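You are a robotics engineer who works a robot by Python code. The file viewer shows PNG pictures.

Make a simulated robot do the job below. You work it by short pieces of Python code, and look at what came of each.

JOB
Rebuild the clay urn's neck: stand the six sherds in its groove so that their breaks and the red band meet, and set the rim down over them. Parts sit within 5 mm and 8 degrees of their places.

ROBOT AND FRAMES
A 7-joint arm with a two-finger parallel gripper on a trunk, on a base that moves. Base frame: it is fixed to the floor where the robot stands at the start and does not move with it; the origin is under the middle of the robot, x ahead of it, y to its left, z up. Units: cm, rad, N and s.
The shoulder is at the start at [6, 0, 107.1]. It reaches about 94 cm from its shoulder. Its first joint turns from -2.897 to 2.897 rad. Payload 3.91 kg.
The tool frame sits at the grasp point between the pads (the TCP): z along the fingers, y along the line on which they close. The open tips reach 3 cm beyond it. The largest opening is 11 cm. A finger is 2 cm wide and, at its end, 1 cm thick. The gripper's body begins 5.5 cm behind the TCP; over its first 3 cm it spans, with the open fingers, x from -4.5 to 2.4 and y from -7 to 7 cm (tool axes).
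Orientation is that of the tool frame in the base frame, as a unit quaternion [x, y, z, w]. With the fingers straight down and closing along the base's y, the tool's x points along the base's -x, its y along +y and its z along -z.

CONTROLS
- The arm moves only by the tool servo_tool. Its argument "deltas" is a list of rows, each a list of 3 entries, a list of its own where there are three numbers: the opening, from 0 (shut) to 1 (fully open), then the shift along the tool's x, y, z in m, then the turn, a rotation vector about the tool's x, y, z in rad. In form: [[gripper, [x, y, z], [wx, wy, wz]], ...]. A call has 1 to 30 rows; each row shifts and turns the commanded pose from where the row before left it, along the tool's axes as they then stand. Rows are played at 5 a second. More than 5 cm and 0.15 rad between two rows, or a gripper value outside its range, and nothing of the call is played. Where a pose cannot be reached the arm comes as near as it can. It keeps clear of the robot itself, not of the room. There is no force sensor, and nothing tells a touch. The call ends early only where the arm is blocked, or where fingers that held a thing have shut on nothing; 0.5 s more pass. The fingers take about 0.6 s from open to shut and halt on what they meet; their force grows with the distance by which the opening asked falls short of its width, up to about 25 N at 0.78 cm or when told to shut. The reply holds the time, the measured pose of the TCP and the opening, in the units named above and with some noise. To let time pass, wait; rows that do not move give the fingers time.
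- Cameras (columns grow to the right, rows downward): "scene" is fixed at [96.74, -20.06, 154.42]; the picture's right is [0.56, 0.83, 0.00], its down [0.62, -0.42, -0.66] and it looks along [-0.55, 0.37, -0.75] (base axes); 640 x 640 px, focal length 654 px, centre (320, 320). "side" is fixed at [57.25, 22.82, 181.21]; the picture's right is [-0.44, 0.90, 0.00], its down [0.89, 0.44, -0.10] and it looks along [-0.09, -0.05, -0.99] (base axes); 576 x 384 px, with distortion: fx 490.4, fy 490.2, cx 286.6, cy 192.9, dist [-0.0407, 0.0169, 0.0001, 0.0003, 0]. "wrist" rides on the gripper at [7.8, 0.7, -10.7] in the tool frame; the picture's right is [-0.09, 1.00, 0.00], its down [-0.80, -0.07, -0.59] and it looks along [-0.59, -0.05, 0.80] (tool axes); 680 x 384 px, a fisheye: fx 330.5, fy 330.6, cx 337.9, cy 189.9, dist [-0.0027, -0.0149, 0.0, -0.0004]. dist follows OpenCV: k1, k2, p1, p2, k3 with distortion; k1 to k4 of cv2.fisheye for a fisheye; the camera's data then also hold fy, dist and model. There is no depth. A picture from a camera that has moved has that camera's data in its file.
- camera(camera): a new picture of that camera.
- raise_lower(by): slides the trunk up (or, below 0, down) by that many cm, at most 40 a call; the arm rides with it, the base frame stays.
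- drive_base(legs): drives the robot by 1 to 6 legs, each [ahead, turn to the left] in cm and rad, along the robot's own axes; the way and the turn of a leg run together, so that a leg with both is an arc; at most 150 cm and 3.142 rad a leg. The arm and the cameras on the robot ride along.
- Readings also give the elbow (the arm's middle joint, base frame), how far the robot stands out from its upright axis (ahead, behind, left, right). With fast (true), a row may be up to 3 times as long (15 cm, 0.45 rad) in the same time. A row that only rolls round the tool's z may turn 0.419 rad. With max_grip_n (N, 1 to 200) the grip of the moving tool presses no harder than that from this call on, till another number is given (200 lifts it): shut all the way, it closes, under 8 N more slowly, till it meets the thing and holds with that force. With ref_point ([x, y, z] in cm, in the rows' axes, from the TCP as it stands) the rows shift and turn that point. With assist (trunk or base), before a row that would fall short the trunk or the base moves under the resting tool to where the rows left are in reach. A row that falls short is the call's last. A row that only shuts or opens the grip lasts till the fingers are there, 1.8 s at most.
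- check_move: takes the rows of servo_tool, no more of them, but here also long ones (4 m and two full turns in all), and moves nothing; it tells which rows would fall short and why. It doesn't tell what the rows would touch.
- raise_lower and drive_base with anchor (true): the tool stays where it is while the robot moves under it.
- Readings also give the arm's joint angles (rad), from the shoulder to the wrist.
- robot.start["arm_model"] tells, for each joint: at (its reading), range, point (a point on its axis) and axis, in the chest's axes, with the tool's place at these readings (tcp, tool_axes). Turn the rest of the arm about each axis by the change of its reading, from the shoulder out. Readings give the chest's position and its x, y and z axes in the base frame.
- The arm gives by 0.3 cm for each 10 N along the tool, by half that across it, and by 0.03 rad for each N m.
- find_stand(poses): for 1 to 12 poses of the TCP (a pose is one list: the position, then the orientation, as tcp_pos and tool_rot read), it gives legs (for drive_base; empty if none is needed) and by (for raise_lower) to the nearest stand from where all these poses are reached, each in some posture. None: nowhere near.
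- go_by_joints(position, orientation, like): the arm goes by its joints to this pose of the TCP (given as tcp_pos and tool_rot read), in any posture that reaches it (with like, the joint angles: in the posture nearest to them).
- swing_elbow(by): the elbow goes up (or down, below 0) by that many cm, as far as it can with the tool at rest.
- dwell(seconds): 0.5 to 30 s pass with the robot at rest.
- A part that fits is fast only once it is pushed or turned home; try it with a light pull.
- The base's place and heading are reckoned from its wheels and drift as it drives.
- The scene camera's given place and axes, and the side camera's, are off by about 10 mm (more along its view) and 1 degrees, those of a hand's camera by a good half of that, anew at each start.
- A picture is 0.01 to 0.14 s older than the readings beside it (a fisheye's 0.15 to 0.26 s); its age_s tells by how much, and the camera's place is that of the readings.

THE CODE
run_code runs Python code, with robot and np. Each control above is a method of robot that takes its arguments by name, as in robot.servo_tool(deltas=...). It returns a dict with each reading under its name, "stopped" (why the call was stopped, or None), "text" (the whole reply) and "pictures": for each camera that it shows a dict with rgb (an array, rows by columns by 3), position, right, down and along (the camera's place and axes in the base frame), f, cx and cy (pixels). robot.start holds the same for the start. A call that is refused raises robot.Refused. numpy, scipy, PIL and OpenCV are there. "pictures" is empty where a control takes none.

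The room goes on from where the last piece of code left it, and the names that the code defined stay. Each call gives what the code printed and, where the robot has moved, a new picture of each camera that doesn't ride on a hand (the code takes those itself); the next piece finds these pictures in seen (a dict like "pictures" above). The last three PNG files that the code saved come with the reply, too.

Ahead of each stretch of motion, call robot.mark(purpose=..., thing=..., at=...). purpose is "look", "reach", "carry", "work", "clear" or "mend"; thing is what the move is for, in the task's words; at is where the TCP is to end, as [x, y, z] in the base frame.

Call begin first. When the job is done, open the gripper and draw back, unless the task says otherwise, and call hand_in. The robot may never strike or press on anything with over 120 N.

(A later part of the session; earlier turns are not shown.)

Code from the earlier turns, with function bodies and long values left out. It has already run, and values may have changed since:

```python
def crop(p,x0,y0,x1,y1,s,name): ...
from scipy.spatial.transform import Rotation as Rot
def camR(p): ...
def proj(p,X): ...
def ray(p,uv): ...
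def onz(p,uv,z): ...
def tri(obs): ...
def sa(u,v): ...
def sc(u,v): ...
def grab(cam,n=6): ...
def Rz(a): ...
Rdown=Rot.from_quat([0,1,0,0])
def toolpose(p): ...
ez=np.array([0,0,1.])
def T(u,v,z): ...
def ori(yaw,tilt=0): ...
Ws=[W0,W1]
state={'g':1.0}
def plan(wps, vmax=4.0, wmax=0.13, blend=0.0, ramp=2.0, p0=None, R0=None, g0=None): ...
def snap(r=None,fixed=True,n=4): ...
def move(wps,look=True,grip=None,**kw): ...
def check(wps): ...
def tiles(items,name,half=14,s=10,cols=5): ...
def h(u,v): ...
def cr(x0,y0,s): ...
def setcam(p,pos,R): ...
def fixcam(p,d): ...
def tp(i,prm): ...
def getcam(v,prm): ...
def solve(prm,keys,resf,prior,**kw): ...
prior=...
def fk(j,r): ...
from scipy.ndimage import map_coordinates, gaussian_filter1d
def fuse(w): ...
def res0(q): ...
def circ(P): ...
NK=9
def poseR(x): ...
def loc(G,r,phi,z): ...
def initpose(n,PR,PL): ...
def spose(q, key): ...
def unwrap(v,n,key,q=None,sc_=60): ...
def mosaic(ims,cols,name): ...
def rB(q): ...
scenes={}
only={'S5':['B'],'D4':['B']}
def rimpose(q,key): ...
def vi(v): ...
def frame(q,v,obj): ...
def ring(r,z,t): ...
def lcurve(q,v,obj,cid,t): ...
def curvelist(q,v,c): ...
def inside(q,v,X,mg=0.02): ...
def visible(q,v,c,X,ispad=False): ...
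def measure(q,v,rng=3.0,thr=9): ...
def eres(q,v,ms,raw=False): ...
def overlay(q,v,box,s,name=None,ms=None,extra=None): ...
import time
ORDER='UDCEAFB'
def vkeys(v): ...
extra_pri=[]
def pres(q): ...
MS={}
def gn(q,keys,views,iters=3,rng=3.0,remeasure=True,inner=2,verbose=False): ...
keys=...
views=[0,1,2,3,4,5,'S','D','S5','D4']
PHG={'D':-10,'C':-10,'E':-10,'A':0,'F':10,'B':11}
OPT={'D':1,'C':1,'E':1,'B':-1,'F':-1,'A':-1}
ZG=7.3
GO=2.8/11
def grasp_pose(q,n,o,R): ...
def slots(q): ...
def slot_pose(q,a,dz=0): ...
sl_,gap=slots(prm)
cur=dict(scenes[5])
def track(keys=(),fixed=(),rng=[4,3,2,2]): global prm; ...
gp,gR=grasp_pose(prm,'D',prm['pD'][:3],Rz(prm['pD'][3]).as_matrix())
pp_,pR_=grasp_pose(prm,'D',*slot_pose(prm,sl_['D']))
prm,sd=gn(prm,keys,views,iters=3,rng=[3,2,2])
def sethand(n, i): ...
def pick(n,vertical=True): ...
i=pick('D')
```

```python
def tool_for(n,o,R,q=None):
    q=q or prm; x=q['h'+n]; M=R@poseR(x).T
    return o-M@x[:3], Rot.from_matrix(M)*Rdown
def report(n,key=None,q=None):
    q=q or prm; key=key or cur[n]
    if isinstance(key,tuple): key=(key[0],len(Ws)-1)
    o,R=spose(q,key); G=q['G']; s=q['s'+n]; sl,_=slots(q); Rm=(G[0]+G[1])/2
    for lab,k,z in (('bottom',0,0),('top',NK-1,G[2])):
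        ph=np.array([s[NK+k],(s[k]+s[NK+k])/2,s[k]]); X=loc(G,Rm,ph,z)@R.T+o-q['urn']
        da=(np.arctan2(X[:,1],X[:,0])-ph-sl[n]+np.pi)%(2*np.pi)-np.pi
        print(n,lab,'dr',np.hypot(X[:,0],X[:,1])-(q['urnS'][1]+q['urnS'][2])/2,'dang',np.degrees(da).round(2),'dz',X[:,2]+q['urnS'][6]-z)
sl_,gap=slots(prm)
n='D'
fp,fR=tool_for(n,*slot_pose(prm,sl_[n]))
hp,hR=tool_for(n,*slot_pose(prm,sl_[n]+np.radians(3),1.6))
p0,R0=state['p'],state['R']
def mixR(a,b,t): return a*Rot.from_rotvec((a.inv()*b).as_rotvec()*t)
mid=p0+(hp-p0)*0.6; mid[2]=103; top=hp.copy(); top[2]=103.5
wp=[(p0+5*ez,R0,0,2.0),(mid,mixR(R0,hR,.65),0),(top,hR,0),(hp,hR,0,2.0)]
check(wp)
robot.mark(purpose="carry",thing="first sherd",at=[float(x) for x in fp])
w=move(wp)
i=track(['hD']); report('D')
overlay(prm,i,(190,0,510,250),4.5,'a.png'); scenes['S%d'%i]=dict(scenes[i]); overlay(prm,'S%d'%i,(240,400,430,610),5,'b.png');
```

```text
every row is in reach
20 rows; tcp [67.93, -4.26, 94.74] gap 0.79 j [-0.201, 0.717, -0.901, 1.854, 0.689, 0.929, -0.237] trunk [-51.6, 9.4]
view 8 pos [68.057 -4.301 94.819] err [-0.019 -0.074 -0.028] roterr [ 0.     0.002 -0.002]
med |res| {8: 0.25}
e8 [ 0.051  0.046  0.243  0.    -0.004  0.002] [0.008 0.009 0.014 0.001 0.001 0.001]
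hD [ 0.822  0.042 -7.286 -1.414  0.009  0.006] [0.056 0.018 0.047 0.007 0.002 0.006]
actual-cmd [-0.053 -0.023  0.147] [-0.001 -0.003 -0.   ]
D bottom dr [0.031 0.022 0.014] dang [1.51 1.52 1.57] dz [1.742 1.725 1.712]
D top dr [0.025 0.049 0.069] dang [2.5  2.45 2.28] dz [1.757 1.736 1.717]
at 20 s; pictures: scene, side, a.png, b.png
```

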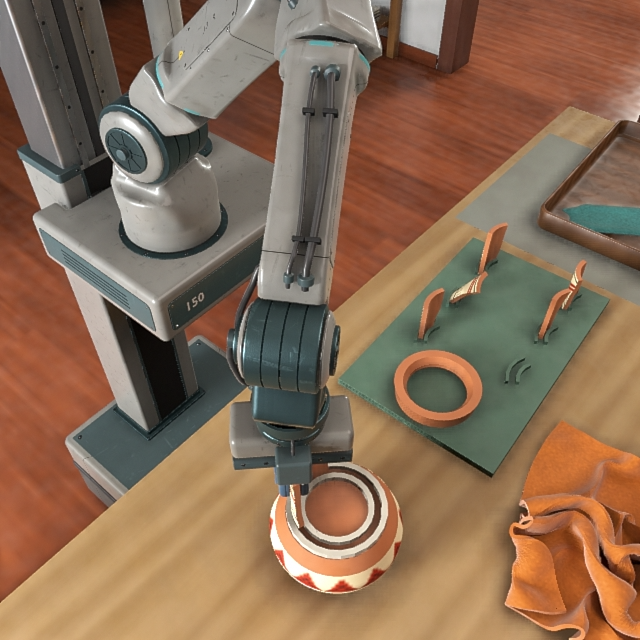

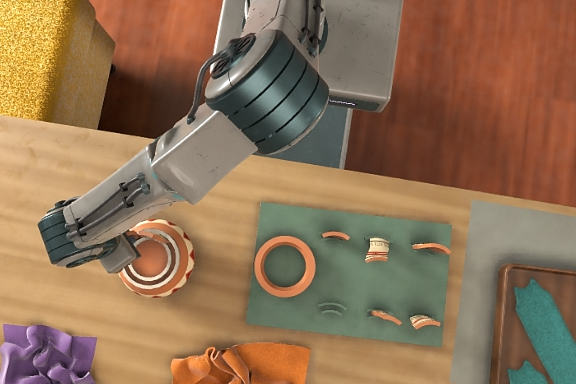

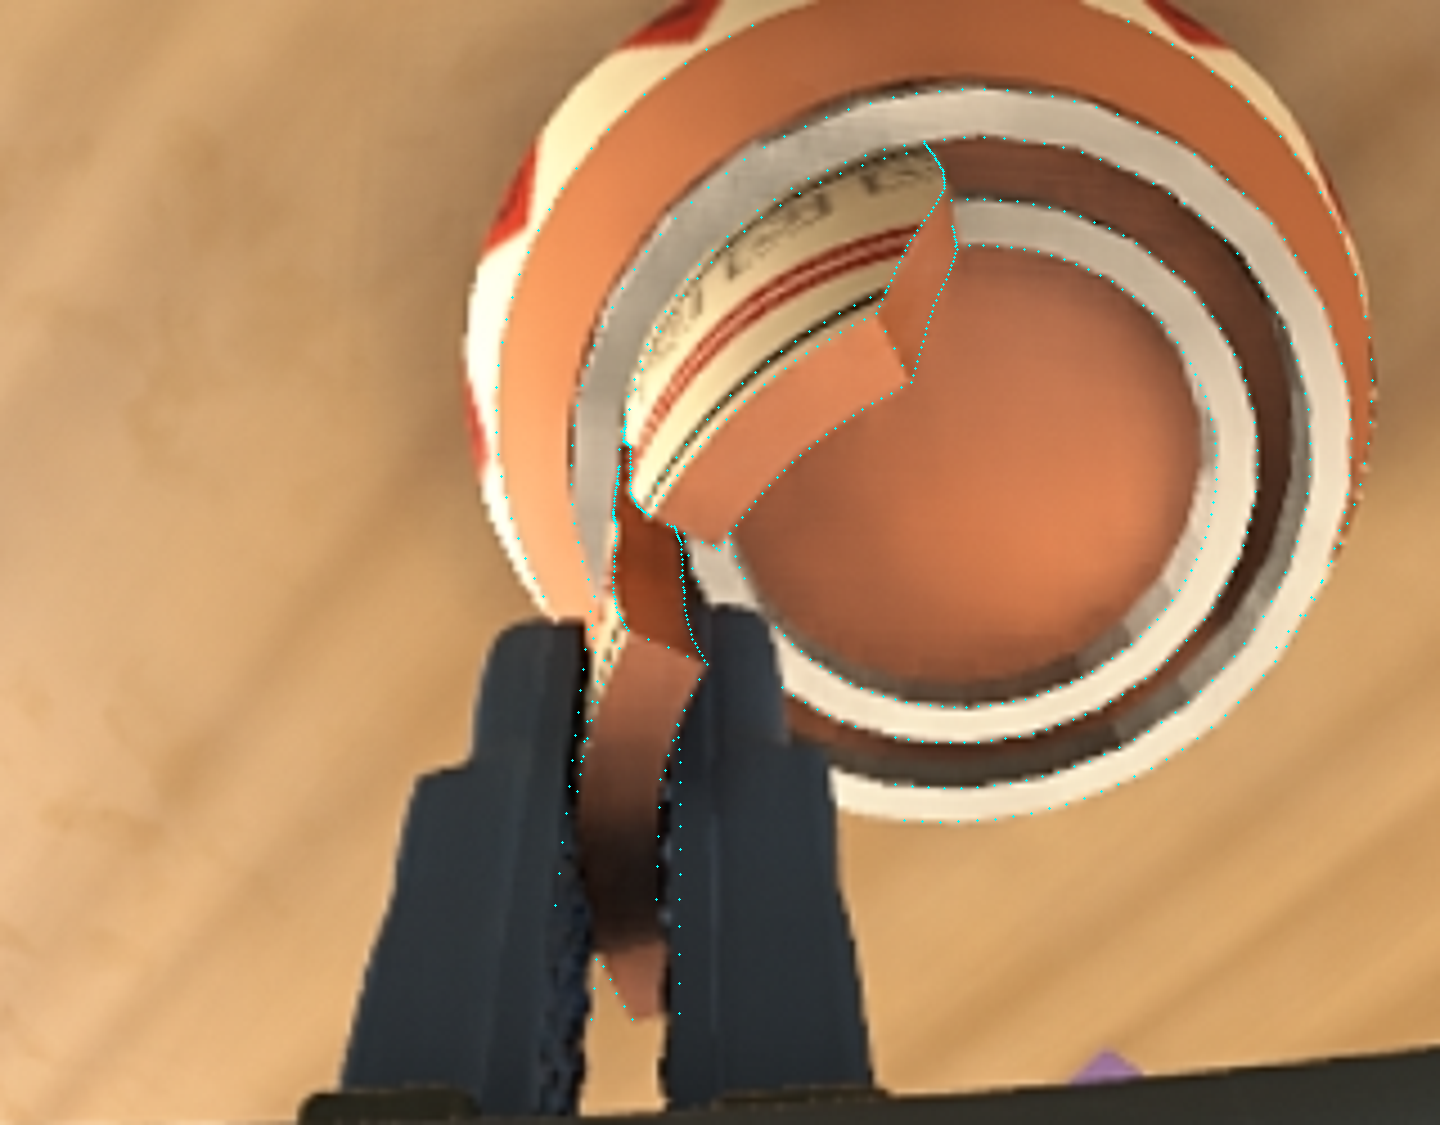

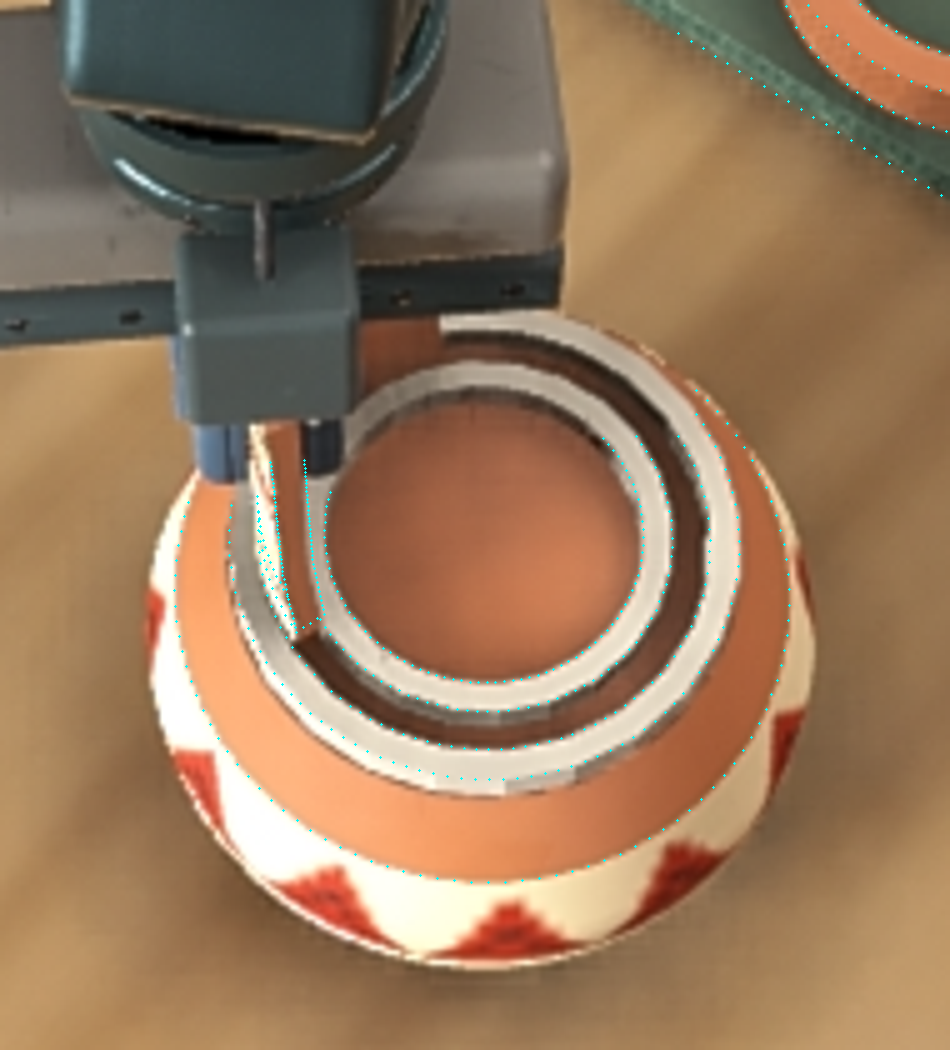

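```python
_cl=curvelist
def curvelist(q,v,c):
    L=_cl(q,v,c)
    if not isinstance(v,str) and Ws[v]['g']<10: L=[l for l in L if l[0]!='pad']
    return L
def addfixed(f,i,objs):
    v=f+str(i); scenes[v]=dict(scenes[i]); only[v]=objs; return v
def link(n,wkey,i):
    def f(q):
        o,R=spose(q,wkey); o2,R2=spose(q,('h'+n,i))
        return np.r_[(o-o2)/np.array([.07,.07,.03]),Rot.from_matrix(R2@R.T).as_rotvec()/np.array([.012,.012,.025])]
    extra_pri.append(f); prior.pop('h'+n,None)
link('D','pD',7)
views+=[7,8,addfixed('S',8,['D','urn']),addfixed('S',7,['D'])]; keys+=['e7','e8','hD']
t0=time.time(); prm,sd=gn(prm,keys,views,iters=3,rng=[4,2,2]); print(time.time()-t0)
def show(ks):
    for k in ks: print(k,np.degrees(prm[k]).round(1) if k[0]=='s' else prm[k],'' if k[0]=='s' else sd.get(k))
show(['W','S','urn','urnS','mat','G','yU','sU','sD','e6','e7','e8','hD']); report('D'); print(np.degrees(slots(prm)[1]))
overlay(prm,8,(190,0,510,250),4.5,'a.png'); overlay(prm,'S8',(270,450,400,570),9,'b.png');
```

```text
med |res| {0: 0.14, 1: 0.16, 2: 0.12, 3: 0.14, 4: 0.13, 5: 0.13, 'S': 0.14, 'D': 0.11, 'S5': 0.14, 'D4': 0.09, 6: 0.12, 7: 0.12, 8: 0.22, 'S8': 0.14, 'S7': 0.18}
9.108852863311768
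W [ 0.224  0.527 -0.355  0.009  0.003  0.002] [0.011 0.017 0.047 0.001 0.001 0.001]
S [ 0.866 -0.439 -0.137  0.012  0.013  0.015] [0.099 0.08  0.112 0.001 0.001 0.001]
urn [70.218 -0.254 86.777] [0.04  0.036 0.055]
urnS [ 3.544  4.171  5.014  5.661  6.975 -2.21   0.818] [0.006 0.007 0.007 0.008 0.009 0.012 0.023]
mat [56.045 36.278 79.023  0.331 12.4   19.928  1.237] [0.032 0.033 0.057 0.001 0.017 0.026 0.041]
G [4.975 4.266 7.597 7.068 1.214] [0.011 0.01  0.022 0.022 0.02 ]
yU [3.356] [0.009]
sU [ 34.8  33.9  32.8  28.8  25.3  24.2  22.8  19.7  16.  -34.8 -34.1 -33.2 -32.5 -31.1 -27.5 -23.3 -19.9 -16.2] 
sD [ 21.3  18.1  15.1  14.5  13.8  13.3  13.   12.1  11.1 -21.3 -22.4 -23.5 -27.3 -30.8 -31.9 -33.3 -36.3 -39.9] 
e6 [ 0.053  0.082  0.024 -0.002 -0.    -0.001] [0.034 0.036 0.031 0.001 0.001 0.001]
e7 [ 0.106  0.083 -0.004  0.    -0.    -0.   ] [0.034 0.035 0.032 0.001 0.001 0.001]
e8 [ 0.026  0.037  0.196  0.001 -0.003 -0.   ] [0.039 0.036 0.031 0.001 0.001 0.002]
hD [ 0.912  0.011 -7.227 -1.406  0.004 -0.009] [0.044 0.012 0.059 0.008 0.002 0.005]
D bottom dr [0.067 0.083 0.093] dang [2.64 2.43 2.15] dz [1.751 1.757 1.762]
D top dr [0.054 0.066 0.071] dang [2.42 2.24 2.01] dz [1.745 1.753 1.76 ]
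0.9023942716040696
at 20 s; pictures: a.png, b.png
```

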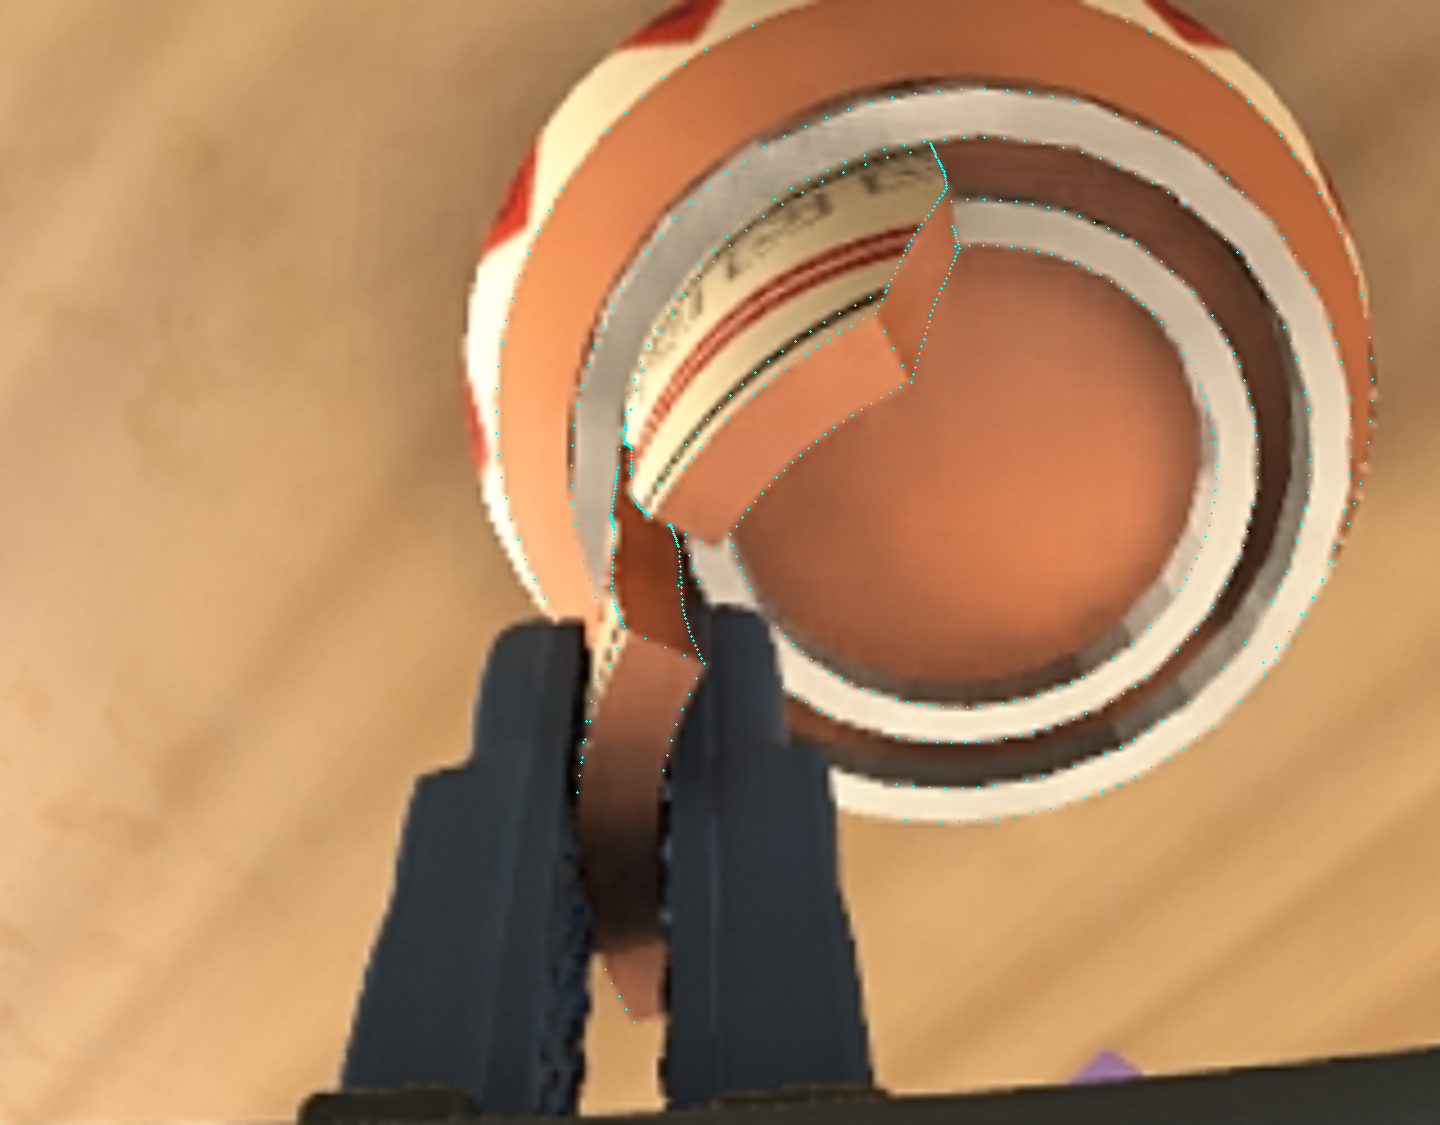

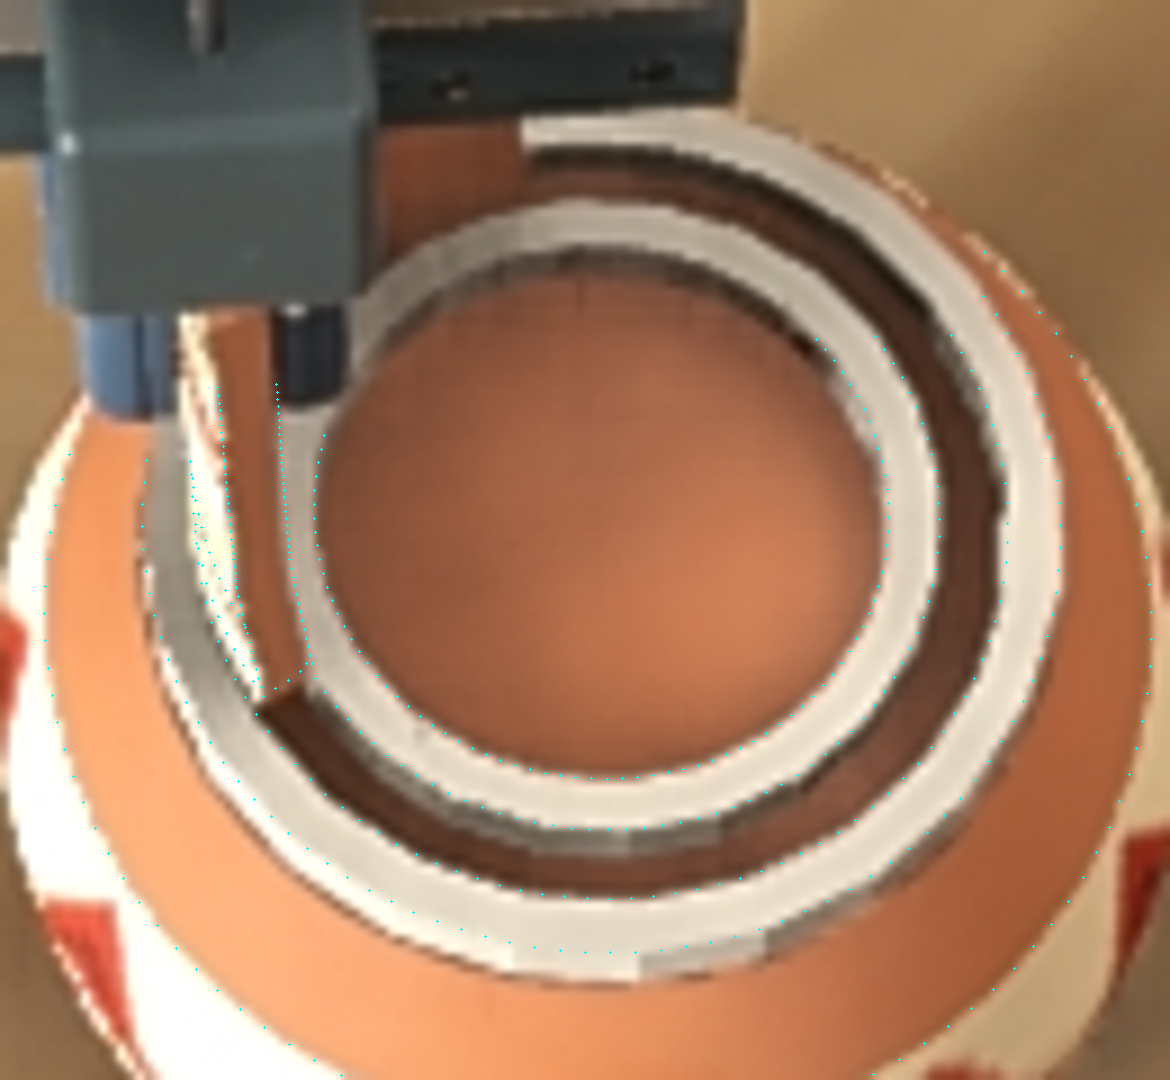

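```python
def wire(q,n,key):
    o,R=spose(q,key); t=np.linspace(0,1,12)
    cs=[('end',0,0),('end',0,1),('edge',0,0),('edge',1,0),('arc',0,3)]
    return np.vstack([lcurve(q,0,n,c,t) for c in cs])@R.T+o
ims=[]
for n in 'ABCDEF':
    u,v=proj(getcam('S',prm),prm['p'+n][:3])[0].astype(int)
    ims.append(overlay(prm,'S',(u-22,v-25,u+18,v+25),10,extra=wire(prm,n,'p'+n)))
mosaic(ims,3,'a.png')
ims=[]
for v_,n in [(2,'D'),(1,'D'),(5,'D')]:
    u,v=proj(getcam(v_,prm),prm['p'+n][:3])[0].astype(int)
    ims.append(overlay(prm,v_,(u-30,v-15,u+30,v+45),9,extra=wire(prm,n,'p'+n)))
mosaic(ims,3,'b.png')
```

```text
at 20 s; pictures: a.png, b.png
```

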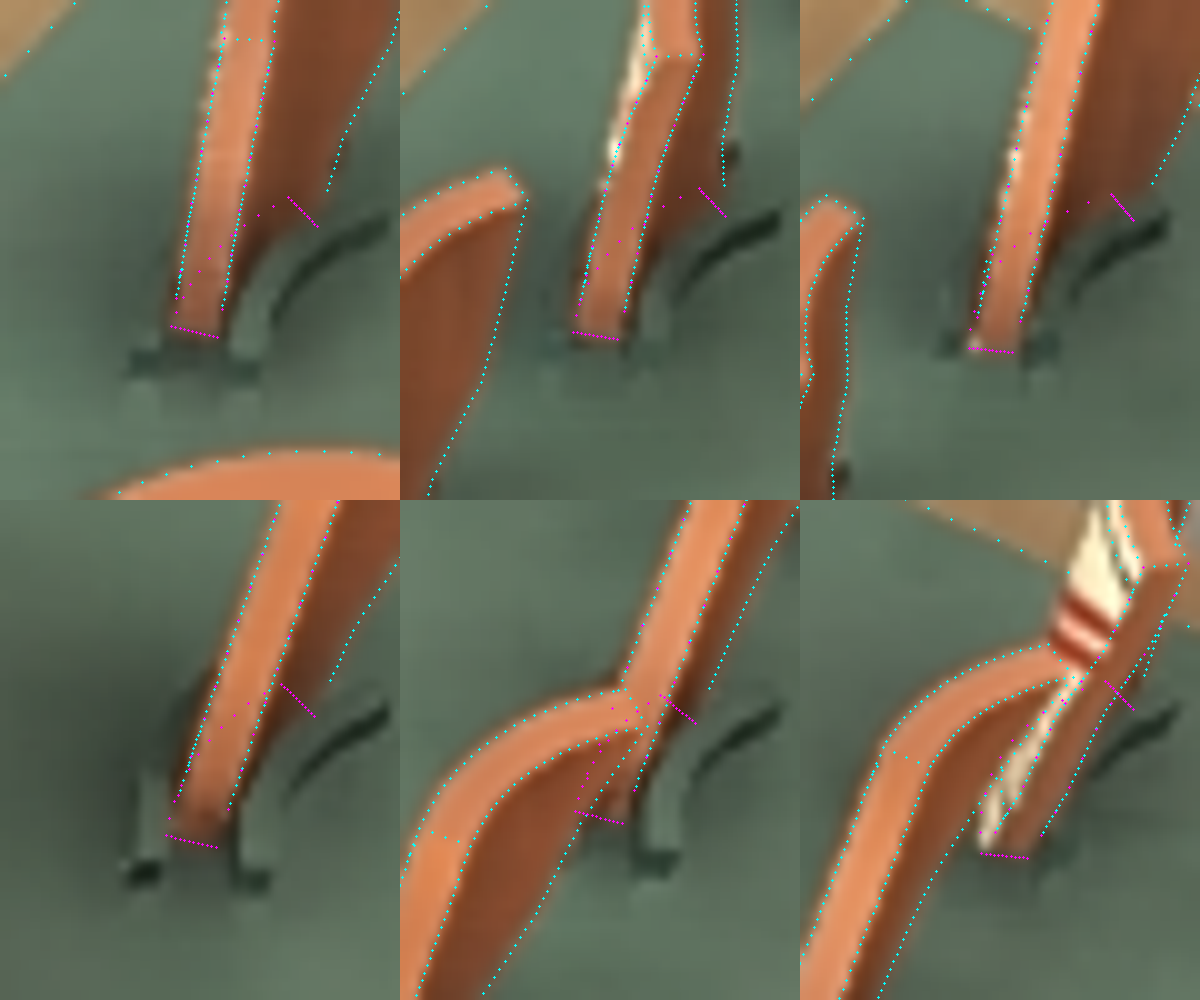

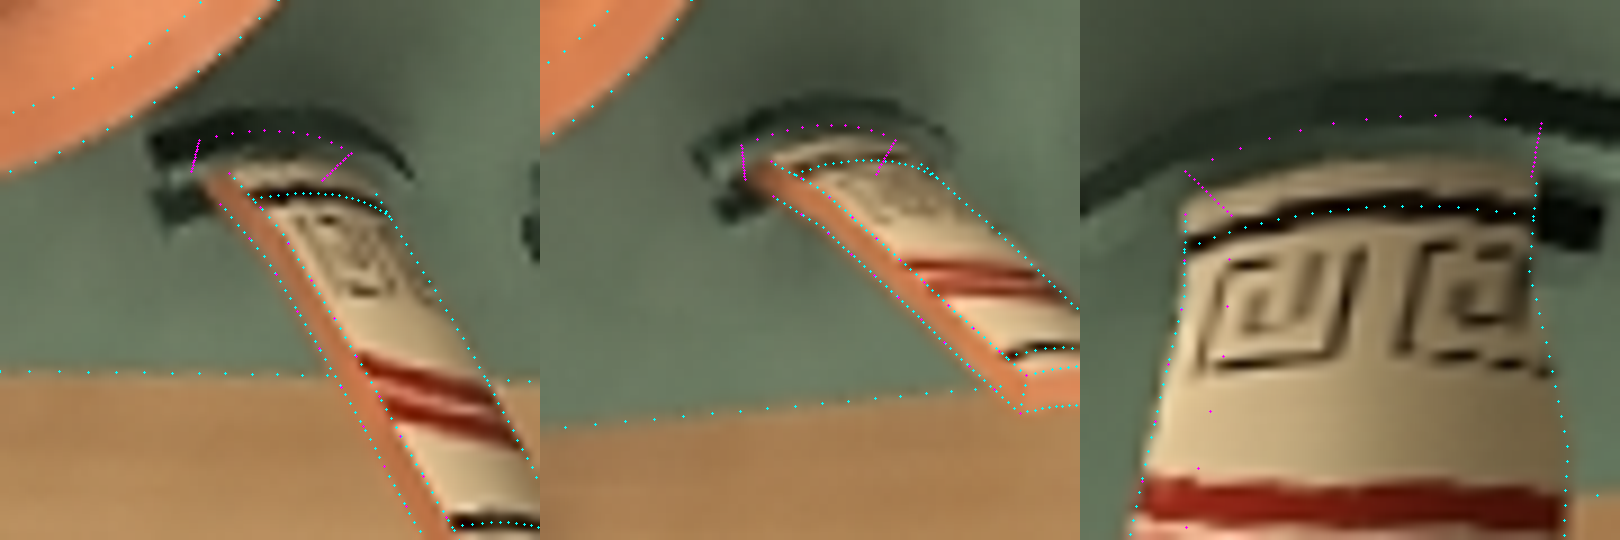

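```python
GAM=1.0
def measure(q,v,rng=3.0,thr=9):
    c=getcam(v,q); img=c['f32']; out=[]
    for obj,cid,n in curvelist(q,v,c):
        isend=len(obj)==1 and cid[0]=='end'
        o,R=frame(q,v,obj); t=(np.arange(n)+.5)/n
        if isend: t=np.array([.35,.45,.55,.65])
        X=lcurve(q,v,obj,cid,t)@R.T+o; uv=proj(c,X)
        ln=np.linalg.norm(np.diff(uv,axis=0),axis=1).sum()*n/max(n-1,1)
        if isend:
            if np.linalg.norm(uv[-1]-uv[0])<1.0: continue
        elif ln/n<2.0:
            n=max(1,int(ln/2.0)); t=(np.arange(n)+.5)/n; X=lcurve(q,v,obj,cid,t)@R.T+o; uv=proj(c,X)
        ok=visible(q,v,c,X,obj=='pad')
        ridge=len(obj)==1 and cid[0]=='arc' and cid[2] in (1,2)
        d=c['position']-X; d/=np.linalg.norm(d,axis=1)[:,None]
        if len(obj)==1:
            G=q['G']; l=lcurve(q,v,obj,cid,t); nr=np.c_[l[:,0]+(G[0]+G[1])/2,l[:,1],0*t]; nr=nr/np.linalg.norm(nr,axis=1)[:,None]@R.T
            if ridge: ok&=(nr*d).sum(1)>0.25
        if obj=='urn' and cid<4:
            cs=(ring(1,0,t)*d).sum(1)*(1 if cid in (1,3) else -1)
            sidepx=cs*0.8*c['f']/np.linalg.norm(c['position']-o)
            ok&=(cs<0.0)|((sidepx>5)&(cid!=3))
        if not ok.any(): continue
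        t=t[ok]; uv=uv[ok]
        tg=proj(c,lcurve(q,v,obj,cid,t+1e-3)@R.T+o)-uv; tg/=np.linalg.norm(tg,axis=1)[:,None]; nm=np.c_[-tg[:,1],tg[:,0]]
        rg=rng+1 if isend else rng
        ss=np.arange(-rg-3,rg+3.01,.25)
        Pp=uv[:,None,None]+nm[:,None,None]*ss[None,:,None,None]+tg[:,None,None]*np.array([-1.2,-.6,0,.6,1.2])[None,None,:,None]*(.5 if isend else 1)
        pr=np.stack([map_coordinates(img[...,k],[Pp[...,1],Pp[...,0]],order=1,mode='nearest').mean(2) for k in range(3)],-1)
        if GAM!=1:
            m=pr.mean((1,2),keepdims=True)+1; pr=(pr/m)**GAM*m/GAM
        if ridge: gm=np.maximum(gaussian_filter1d(pr.mean(2),6,axis=1,order=2,mode='nearest'),0)*16*2
        else: gm=np.linalg.norm(gaussian_filter1d(pr,2.4,axis=1,order=1,mode='nearest'),axis=2)*4
        pk=(gm>=np.roll(gm,1,1))&(gm>=np.roll(gm,-1,1))&(np.abs(ss)<=rg)[None]&(gm>thr)
        scv=np.where(pk,gm**.75*np.exp(-.5*(ss/(rg*.7))**2)[None],0); k=scv.argmax(1); good=scv.max(1)>0
        i=np.arange(len(t)); k=np.clip(k,1,len(ss)-2); a,b,cc=gm[i,k-1],gm[i,k],gm[i,k+1]
        off=ss[k]+.25*np.clip(.5*(a-cc)/np.minimum(a-2*b+cc,-1e-9),-.5,.5)
        wt=np.clip(b/30,.3,1)
        if good.any(): out.append((obj,cid,t[good],(uv+nm*off[:,None])[good],nm[good],wt[good]))
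    return out
# separate in-hand pose at the grasp and at the hover, tied loosely
extra_pri.clear()
def link(n,wkey,i):
    prm['g'+n]=prm['h'+n].copy()
    for v in scenes:
        if vi(v)==i: scenes[v][n]=('g'+n,i)
    def f(q):
        o,R=spose(q,wkey); o2,R2=spose(q,('g'+n,i))
        return np.r_[(o-o2)/np.array([.07,.07,.03]),Rot.from_matrix(R2@R.T).as_rotvec()/np.array([.012,.012,.025]),(q['g'+n]-q['h'+n])/np.array([.06,.06,.03,.02,.01,.01])]
    extra_pri.append(f); prior.pop('h'+n,None)
link('D','pD',7); keys.append('gD')
res_={}
for GAM in (1.0,2.2):
    prm,sd=gn(prm,keys,views,iters=3,rng=[3,2,2]); res_[GAM]=prm
    show(['W','pad','S','urn','urnS','mat','G','rimS','e2','e4','e6','e7','e8','gD','hD']); report('D'); print(np.degrees(slots(prm)[1]))
overlay(prm,'S8',(270,450,400,570),9,'b.png');
```

```text
med |res| {0: 0.13, 1: 0.16, 2: 0.12, 3: 0.14, 4: 0.13, 5: 0.12, 'S': 0.13, 'D': 0.12, 'S5': 0.16, 'D4': 0.1, 6: 0.12, 7: 0.13, 8: 0.21, 'S8': 0.13, 'S7': 0.17}
W [ 0.219  0.53  -0.359  0.009  0.004  0.002] [0.012 0.017 0.047 0.001 0.001 0.001]
pad [0.985 2.951] [0.005 0.046]
S [ 0.865 -0.47  -0.143  0.012  0.014  0.014] [0.099 0.081 0.114 0.001 0.001 0.001]
urn [70.213 -0.257 86.766] [0.04  0.036 0.055]
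urnS [ 3.548  4.169  5.015  5.657  6.979 -2.204  0.814] [0.007 0.008 0.008 0.009 0.01  0.013 0.024]
mat [56.044 36.282 79.018  0.331 12.397 19.931  1.243] [0.032 0.033 0.057 0.001 0.017 0.026 0.041]
G [4.976 4.265 7.598 7.072 1.217] [0.011 0.011 0.021 0.022 0.02 ]
rimS [6.09  4.867 5.785 2.198 4.2   1.    4.2  ] [0.008 0.008 0.014 0.019 1.    1.    1.   ]
e2 [-0.042  0.083  0.026 -0.     0.004 -0.001] [0.039 0.038 0.03  0.001 0.001 0.001]
e4 [ 0.013 -0.081 -0.095 -0.003  0.001  0.001] [0.038 0.034 0.029 0.001 0.001 0.001]
e6 [ 0.053  0.082  0.021 -0.002 -0.    -0.001] [0.034 0.036 0.031 0.001 0.001 0.001]
e7 [ 0.092  0.071 -0.018  0.    -0.    -0.001] [0.034 0.035 0.031 0.001 0.001 0.001]
e8 [ 0.024  0.037  0.189  0.001 -0.003  0.   ] [0.04  0.036 0.032 0.001 0.001 0.002]
gD [ 0.944  0.045 -7.213 -1.383  0.005 -0.008] [0.039 0.014 0.059 0.008 0.002 0.005]
hD [ 0.977  0.001 -7.243 -1.409  0.004 -0.01 ] [0.043 0.014 0.063 0.008 0.002 0.006]
D bottom dr [0.057 0.105 0.142] dang [3.02 2.77 2.32] dz [1.733 1.741 1.748]
D top dr [0.02  0.064 0.102] dang [2.58 2.5  2.19] dz [1.725 1.735 1.745]
0.8749630764778178
med |res| {0: 0.15, 1: 0.17, 2: 0.13, 3: 0.15, 4: 0.14, 5: 0.14, 'S': 0.11, 'D': 0.12, 'S5': 0.12, 'D4': 0.13, 6: 0.1, 7: 0.13, 8: 0.18, 'S8': 0.11, 'S7': 0.14}
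W [ 0.23   0.528 -0.374  0.01   0.004  0.002] [0.011 0.017 0.047 0.001 0.001 0.001]
pad [0.988 2.951] [0.005 0.046]
S [ 0.854 -0.466 -0.134  0.012  0.014  0.014] [0.098 0.08  0.113 0.001 0.001 0.001]
urn [70.206 -0.264 86.782] [0.04  0.036 0.055]
urnS [ 3.564  4.144  5.035  5.645  6.992 -2.201  0.807] [0.007 0.008 0.008 0.009 0.01  0.013 0.024]
mat [56.037 36.271 79.027  0.331 12.416 19.955  1.254] [0.032 0.033 0.057 0.001 0.017 0.025 0.04 ]
G [4.972 4.28  7.585 7.057 1.206] [0.011 0.011 0.021 0.022 0.02 ]
rimS [6.065 4.883 5.765 2.191 4.2   1.    4.2  ] [0.008 0.008 0.014 0.019 1.    1.    1.   ]
e2 [-0.037  0.085  0.026  0.     0.004 -0.001] [0.039 0.038 0.03  0.001 0.001 0.001]
e4 [ 0.015 -0.071 -0.102 -0.003  0.002  0.001] [0.038 0.034 0.029 0.001 0.001 0.001]
e6 [ 0.048  0.076  0.024 -0.002 -0.001 -0.001] [0.034 0.036 0.031 0.001 0.001 0.001]
e7 [ 0.088  0.066 -0.015 -0.    -0.001 -0.001] [0.034 0.035 0.031 0.001 0.001 0.001]
e8 [ 0.027  0.03   0.189  0.001 -0.003 -0.   ] [0.04  0.036 0.032 0.001 0.001 0.002]
gD [ 0.951  0.04  -7.204 -1.379  0.005 -0.007] [0.034 0.014 0.058 0.007 0.002 0.005]
hD [ 0.975 -0.018 -7.228 -1.403  0.002 -0.008] [0.03  0.013 0.062 0.007 0.002 0.005]
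D bottom dr [0.081 0.121 0.15 ] dang [3.17 2.86 2.4 ] dz [1.728 1.733 1.736]
D top dr [0.029 0.071 0.107] dang [2.89 2.8  2.51] dz [1.722 1.73  1.735]
0.8755879935974803
at 20 s; pictures: b.png
```

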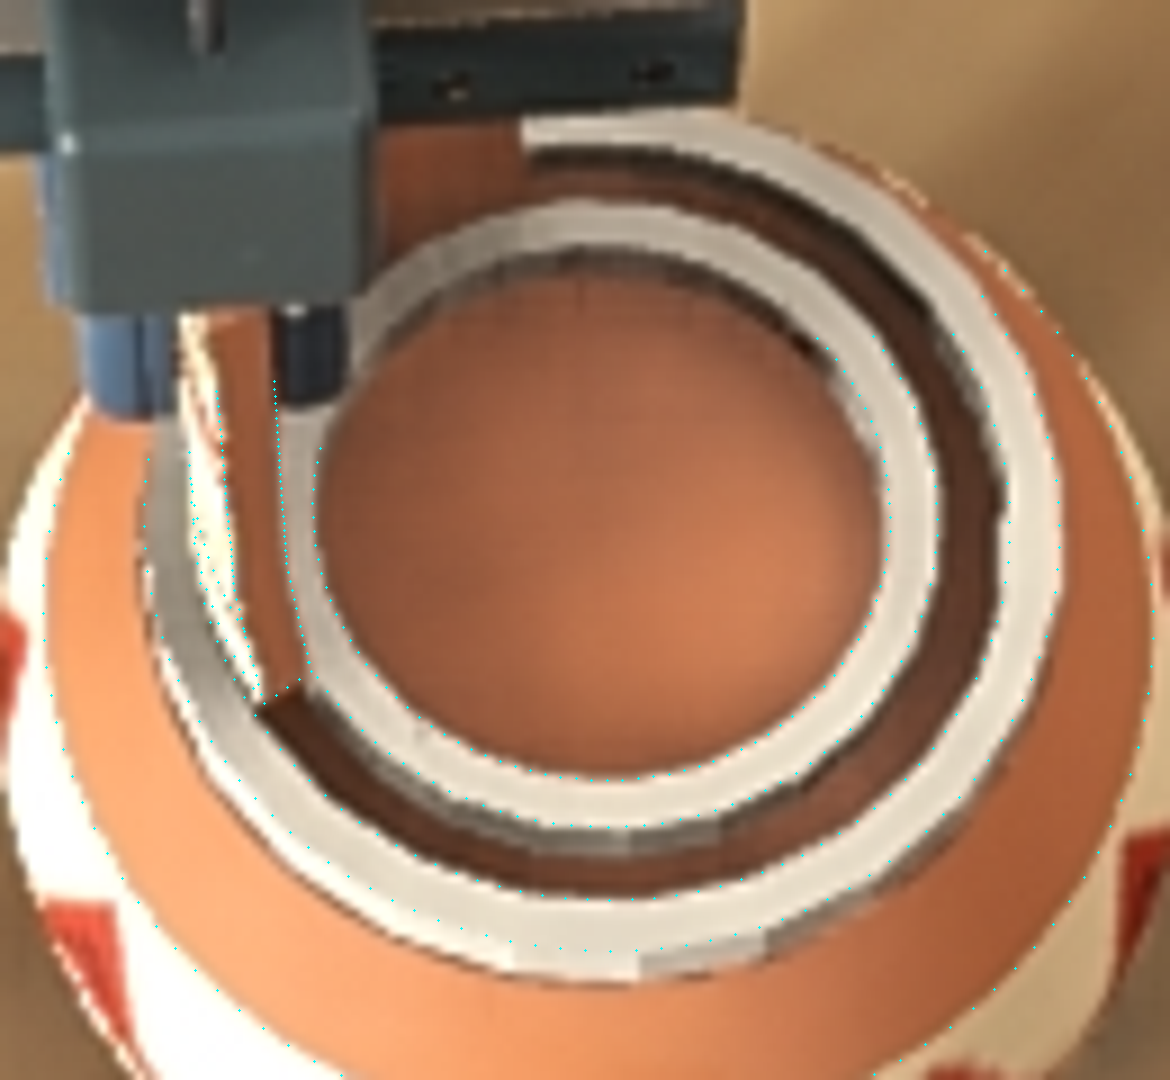

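```python
_gc=getcam
prm['K']=np.zeros(4); prior['K']=(0,np.array([.005,1.0,1.0,.003]))
def getcam(v,q):
    c=_gc(v,q)
    if not isinstance(v,str):
        k=q['K']; c['f']*=1+k[0]; c['fy']*=1+k[0]; c['cx']+=k[1]; c['cy']+=k[2]; c['dist']=c['dist']+np.array([k[3],0,0,0])
    return c
_vk=vkeys
def vkeys(v): return _vk(v)|(set() if isinstance(v,str) else {'K'})
keys.append('K')
extra_pri.append(lambda q:np.array([(q['G'][0]+q['G'][1]-q['urnS'][1]-q['urnS'][2])/.01]))
prm,sd=gn(prm,keys,views,iters=3,rng=[2,2,2])
show(['K','W','pad','S','urn','urnS','mat','G','rimS','e1','e2','e3','e4','e5','e6','e7','e8','gD','hD','sD','sU']); report('D'); print(np.degrees(slots(prm)[1]))
for m in MS[8]: print(m[0],m[1],eres(prm,8,[m],True).round(1))
```

```text
med |res| {0: 0.14, 1: 0.16, 2: 0.14, 3: 0.15, 4: 0.14, 5: 0.13, 'S': 0.11, 'D': 0.11, 'S5': 0.12, 'D4': 0.13, 6: 0.1, 7: 0.13, 8: 0.19, 'S8': 0.12, 'S7': 0.12}
K [0.    0.343 0.166 0.   ] [0.001 0.442 0.329 0.001]
W [ 0.225  0.531 -0.381  0.009  0.004  0.002] [0.016 0.017 0.051 0.001 0.001 0.001]
pad [0.988 2.949] [0.005 0.046]
S [ 0.907 -0.452 -0.227  0.012  0.015  0.014] [0.096 0.082 0.112 0.001 0.001 0.001]
urn [70.194 -0.258 86.772] [0.04  0.037 0.055]
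urnS [ 3.564  4.148  5.038  5.646  6.99  -2.194  0.824] [0.007 0.008 0.008 0.009 0.01  0.013 0.023]
mat [56.032 36.265 79.019  0.331 12.42  19.954  1.232] [0.032 0.033 0.057 0.001 0.018 0.026 0.041]
G [4.945 4.252 7.59  7.061 1.211] [0.008 0.008 0.021 0.022 0.02 ]
rimS [6.063 4.881 5.76  2.196 4.2   1.    4.2  ] [0.008 0.008 0.015 0.019 1.    1.    1.   ]
e1 [-0.068  0.024  0.007  0.001 -0.     0.   ] [0.039 0.038 0.036 0.001 0.001 0.001]
e2 [-0.04   0.085  0.019  0.001  0.004 -0.   ] [0.039 0.038 0.03  0.001 0.001 0.001]
e3 [ 0.05  -0.121 -0.033 -0.    -0.001 -0.   ] [0.032 0.03  0.029 0.001 0.001 0.001]
e4 [ 0.016 -0.07  -0.107 -0.003  0.002  0.001] [0.038 0.034 0.03  0.001 0.001 0.001]
e5 [-0.131 -0.084 -0.069  0.    -0.    -0.001] [0.039 0.035 0.03  0.001 0.001 0.001]
e6 [ 0.046  0.07   0.021 -0.002 -0.001 -0.001] [0.034 0.036 0.031 0.001 0.001 0.001]
e7 [ 0.085  0.06  -0.017 -0.    -0.001 -0.001] [0.034 0.035 0.031 0.001 0.001 0.001]
e8 [ 0.035  0.043  0.186  0.001 -0.001 -0.   ] [0.04  0.037 0.032 0.001 0.001 0.002]
gD [ 0.952  0.037 -7.212 -1.38   0.005 -0.007] [0.034 0.014 0.059 0.007 0.002 0.005]
hD [ 0.975 -0.019 -7.236 -1.404  0.003 -0.009] [0.031 0.013 0.062 0.007 0.002 0.005]
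sD [ 21.5  17.9  14.6  14.1  13.4  13.   12.5  11.7  10.6 -21.5 -22.8 -24.2 -28.  -31.5 -32.8 -34.  -37.  -40.8] 
sU [ 34.9  33.6  32.2  28.1  24.8  23.7  22.3  19.2  15.5 -34.9 -34.4 -33.9 -33.2 -31.7 -28.2 -24.1 -20.6 -16.8] 
D bottom dr [0.066 0.111 0.141] dang [3.27 2.88 2.32] dz [1.744 1.748 1.749]
D top dr [0.001 0.053 0.095] dang [3.08 2.95 2.57] dz [1.739 1.746 1.749]
0.5958187327536884
mat (2, 0) [0.8 0.8]
mat (3, 1) [0.2 0.2]
urn 0 [-0.2  0.  -0.2  0.2 -0.  -0.3  0.4  0.1  0.1  0.1  0.   0.  -0.   0.   0.  -0.1 -0.1  0.1 -0.   0.2 -0.3 -0.3  0.   0.   0.1 -0.1]
urn 1 [ 0.3  0.4 -0.1  0.4  0.3 -0.   0.2 -0.3  0.1  0.   0.1  0.1 -0.4  0.2  0.   0.1  0.2 -0.2  0.2 -0.  -0.3  0.2  0.1  0.  -0.   0.2 -0.   0.  -0.1
  0.4  0.2  0.2  0.3]
urn 2 [-0.1  0.4 -0.2  0.1 -0.2 -0.   0.  -0.3  0.2  0.1  0.4 -0.2  0.4 -0.1  0.1  0.2 -0.2  0.6  0.7  1.3  1.3  1.3 -0.3 -0.3 -0.4  0.   0.9  0.   0.2
 -0.1  0.2 -0.3  0.   0.1]
urn 3 [-0.1  0.2 -0.1  0.3  0.1 -0.   0.3 -0.6  0.4 -0.1 -0.2  0.3 -0.2  0.1 -0.  -0.1  0.2 -0.3  0.3  0.2 -0.1 -0.6  0.5 -1.3 -0.3  0.3 -0.   0.   0.3
  0.1  0.3 -0.   0.1  0.2]
urn 4 [-1.4 -1.2 -0.  -0.2  1.9 -0.5  1.5  0.5  0.8  0.8  0.5  0.3 -1.3 -0.1 -0.4 -0.1 -0.   0.1 -0.2  0.  -0.1 -0.1 -0.2 -0.   0.2 -0.1  0.  -0.3  0.4
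  0.4  0.4 -0.1  0.3  0.4 -1.4]
D ('arc', 0, 0) [ 0.3  0.2 -1.3 -0.6  0.5  0.3  0.2]
D ('arc', 1, 0) [0.1 0.1 0.1 0.1]
D ('arc', 0, 3) [-0.4]
D ('end', 0, 1) [-0.1]
D ('edge', 0, 1) [ 0.1 -0.2 -0.2 -0.1  0.2  0.4  0.6  0.7  0.5  0.2 -0.6 -0.5 -0.8  0.2  0.2 -0.5 -0.6]
D ('edge', 1, 1) [ 1.   1.9 -0.2 -0.3 -0.3 -0.1  0.2  0.3  0.3 -0.1 -0.2  0.1 -1.1]
D ('end', 1, 1) [-0.1 -0.3 -0.2 -0.1]
U ('arc', 0, 0) [-2.1 -2.1  0.1  0.  -0.  -0.  -0.   0.1  0.   0.   0.1]
U ('arc', 1, 0) [ 0.   0.8  0.   0.3  0.2 -0.1 -0.   0.1 -0.  -0.1 -0.1 -0.2]
U ('arc', 0, 1) [ 0.2  0.2  0.1 -0. ]
U ('edge', 0, 0) [-0.3 -0.1 -0.4 -0.2 -0.1  0.1  0.9 -0.2 -0.2  0.2 -0.1]
U ('edge', 0, 1) [ 0.6  0.2 -0.1 -0.2 -0.2 -0.1 -0.   0.1 -0.1 -0.4 -0.3  0.  -0.2 -0.1 -1.8 -0.1  0.4 -1.2]
U ('edge', 1, 0) [-0.9]
U ('edge', 1, 1) [ 0.5  0.4  0.7  0.2  0.  -0.1 -0.3  0.4 -1.7]
U ('end', 1, 0) [ 0.   0.4 -0.2 -0.3]
U ('end', 1, 1) [-0.  -0.   0.1  0. ]
at 20 s; pictures: none, as the robot has not moved
```

```python
def follow(n,others=()):
    prior['h'+n]=(prm['h'+n].copy(),np.array([.03,.03,.03,.006,.004,.004]))
    i=len(Ws)-1; prm['e%d'%i]=prm['e%d'%(i-1)].copy(); prior['e%d'%i]=(prm['e%d'%i]*.8,np.array([.07,.07,.07,.002,.002,.002]))
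    only['S%d'%i]=[n]+list(others)
    track(['h'+n]+[cur[o] for o in others],fixed='S',rng=[3,2,2]); report(n); prior.pop('h'+n)
    for o in others: report(o)
    return i
def lower(n,steps,v=0.5):
    sl,_=slots(prm); wp=[]
    for da,dz in steps:
        p,R=tool_for(n,*slot_pose(prm,sl[n]+np.radians(da),dz)); wp.append((p,R,0))
    return move(wp,vmax=v,ramp=1.5)
state['p'],state['R']=tp(8,prm)
lower('D',[(1.5,1.0)])
i=follow('D')
overlay(prm,i,(190,0,510,250),4.5,'a.png'); overlay(prm,'S%d'%i,(270,450,400,570),9,'b.png');
```

```text
4 rows; tcp [67.98, -4.17, 94.11] gap 0.79 j [-0.194, 0.723, -0.888, 1.862, 0.702, 0.911, -0.246] trunk [-51.6, 9.4]
view 9 pos [67.889 -4.191 94.237] err [-0.047 -0.047  0.045] roterr [-0.002 -0.002  0.003]
med |res| {9: 0.53, 'S9': 0.19}
e9 [ 0.006  0.019  0.382 -0.    -0.008 -0.001] [0.011 0.011 0.022 0.001 0.001 0.002]
hD [ 0.983 -0.035 -7.24  -1.405  0.001 -0.009] [0.019 0.011 0.019 0.003 0.002 0.002]
actual-cmd [-0.003 -0.041  0.312] [-0.004 -0.01   0.002]
D bottom dr [0.024 0.06  0.088] dang [2.81 2.63 2.31] dz [1.3   1.318 1.334]
D top dr [0.028 0.04  0.045] dang [1.94 1.78 1.58] dz [1.284 1.305 1.326]
at 22 s; pictures: scene, side, a.png, b.png
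```

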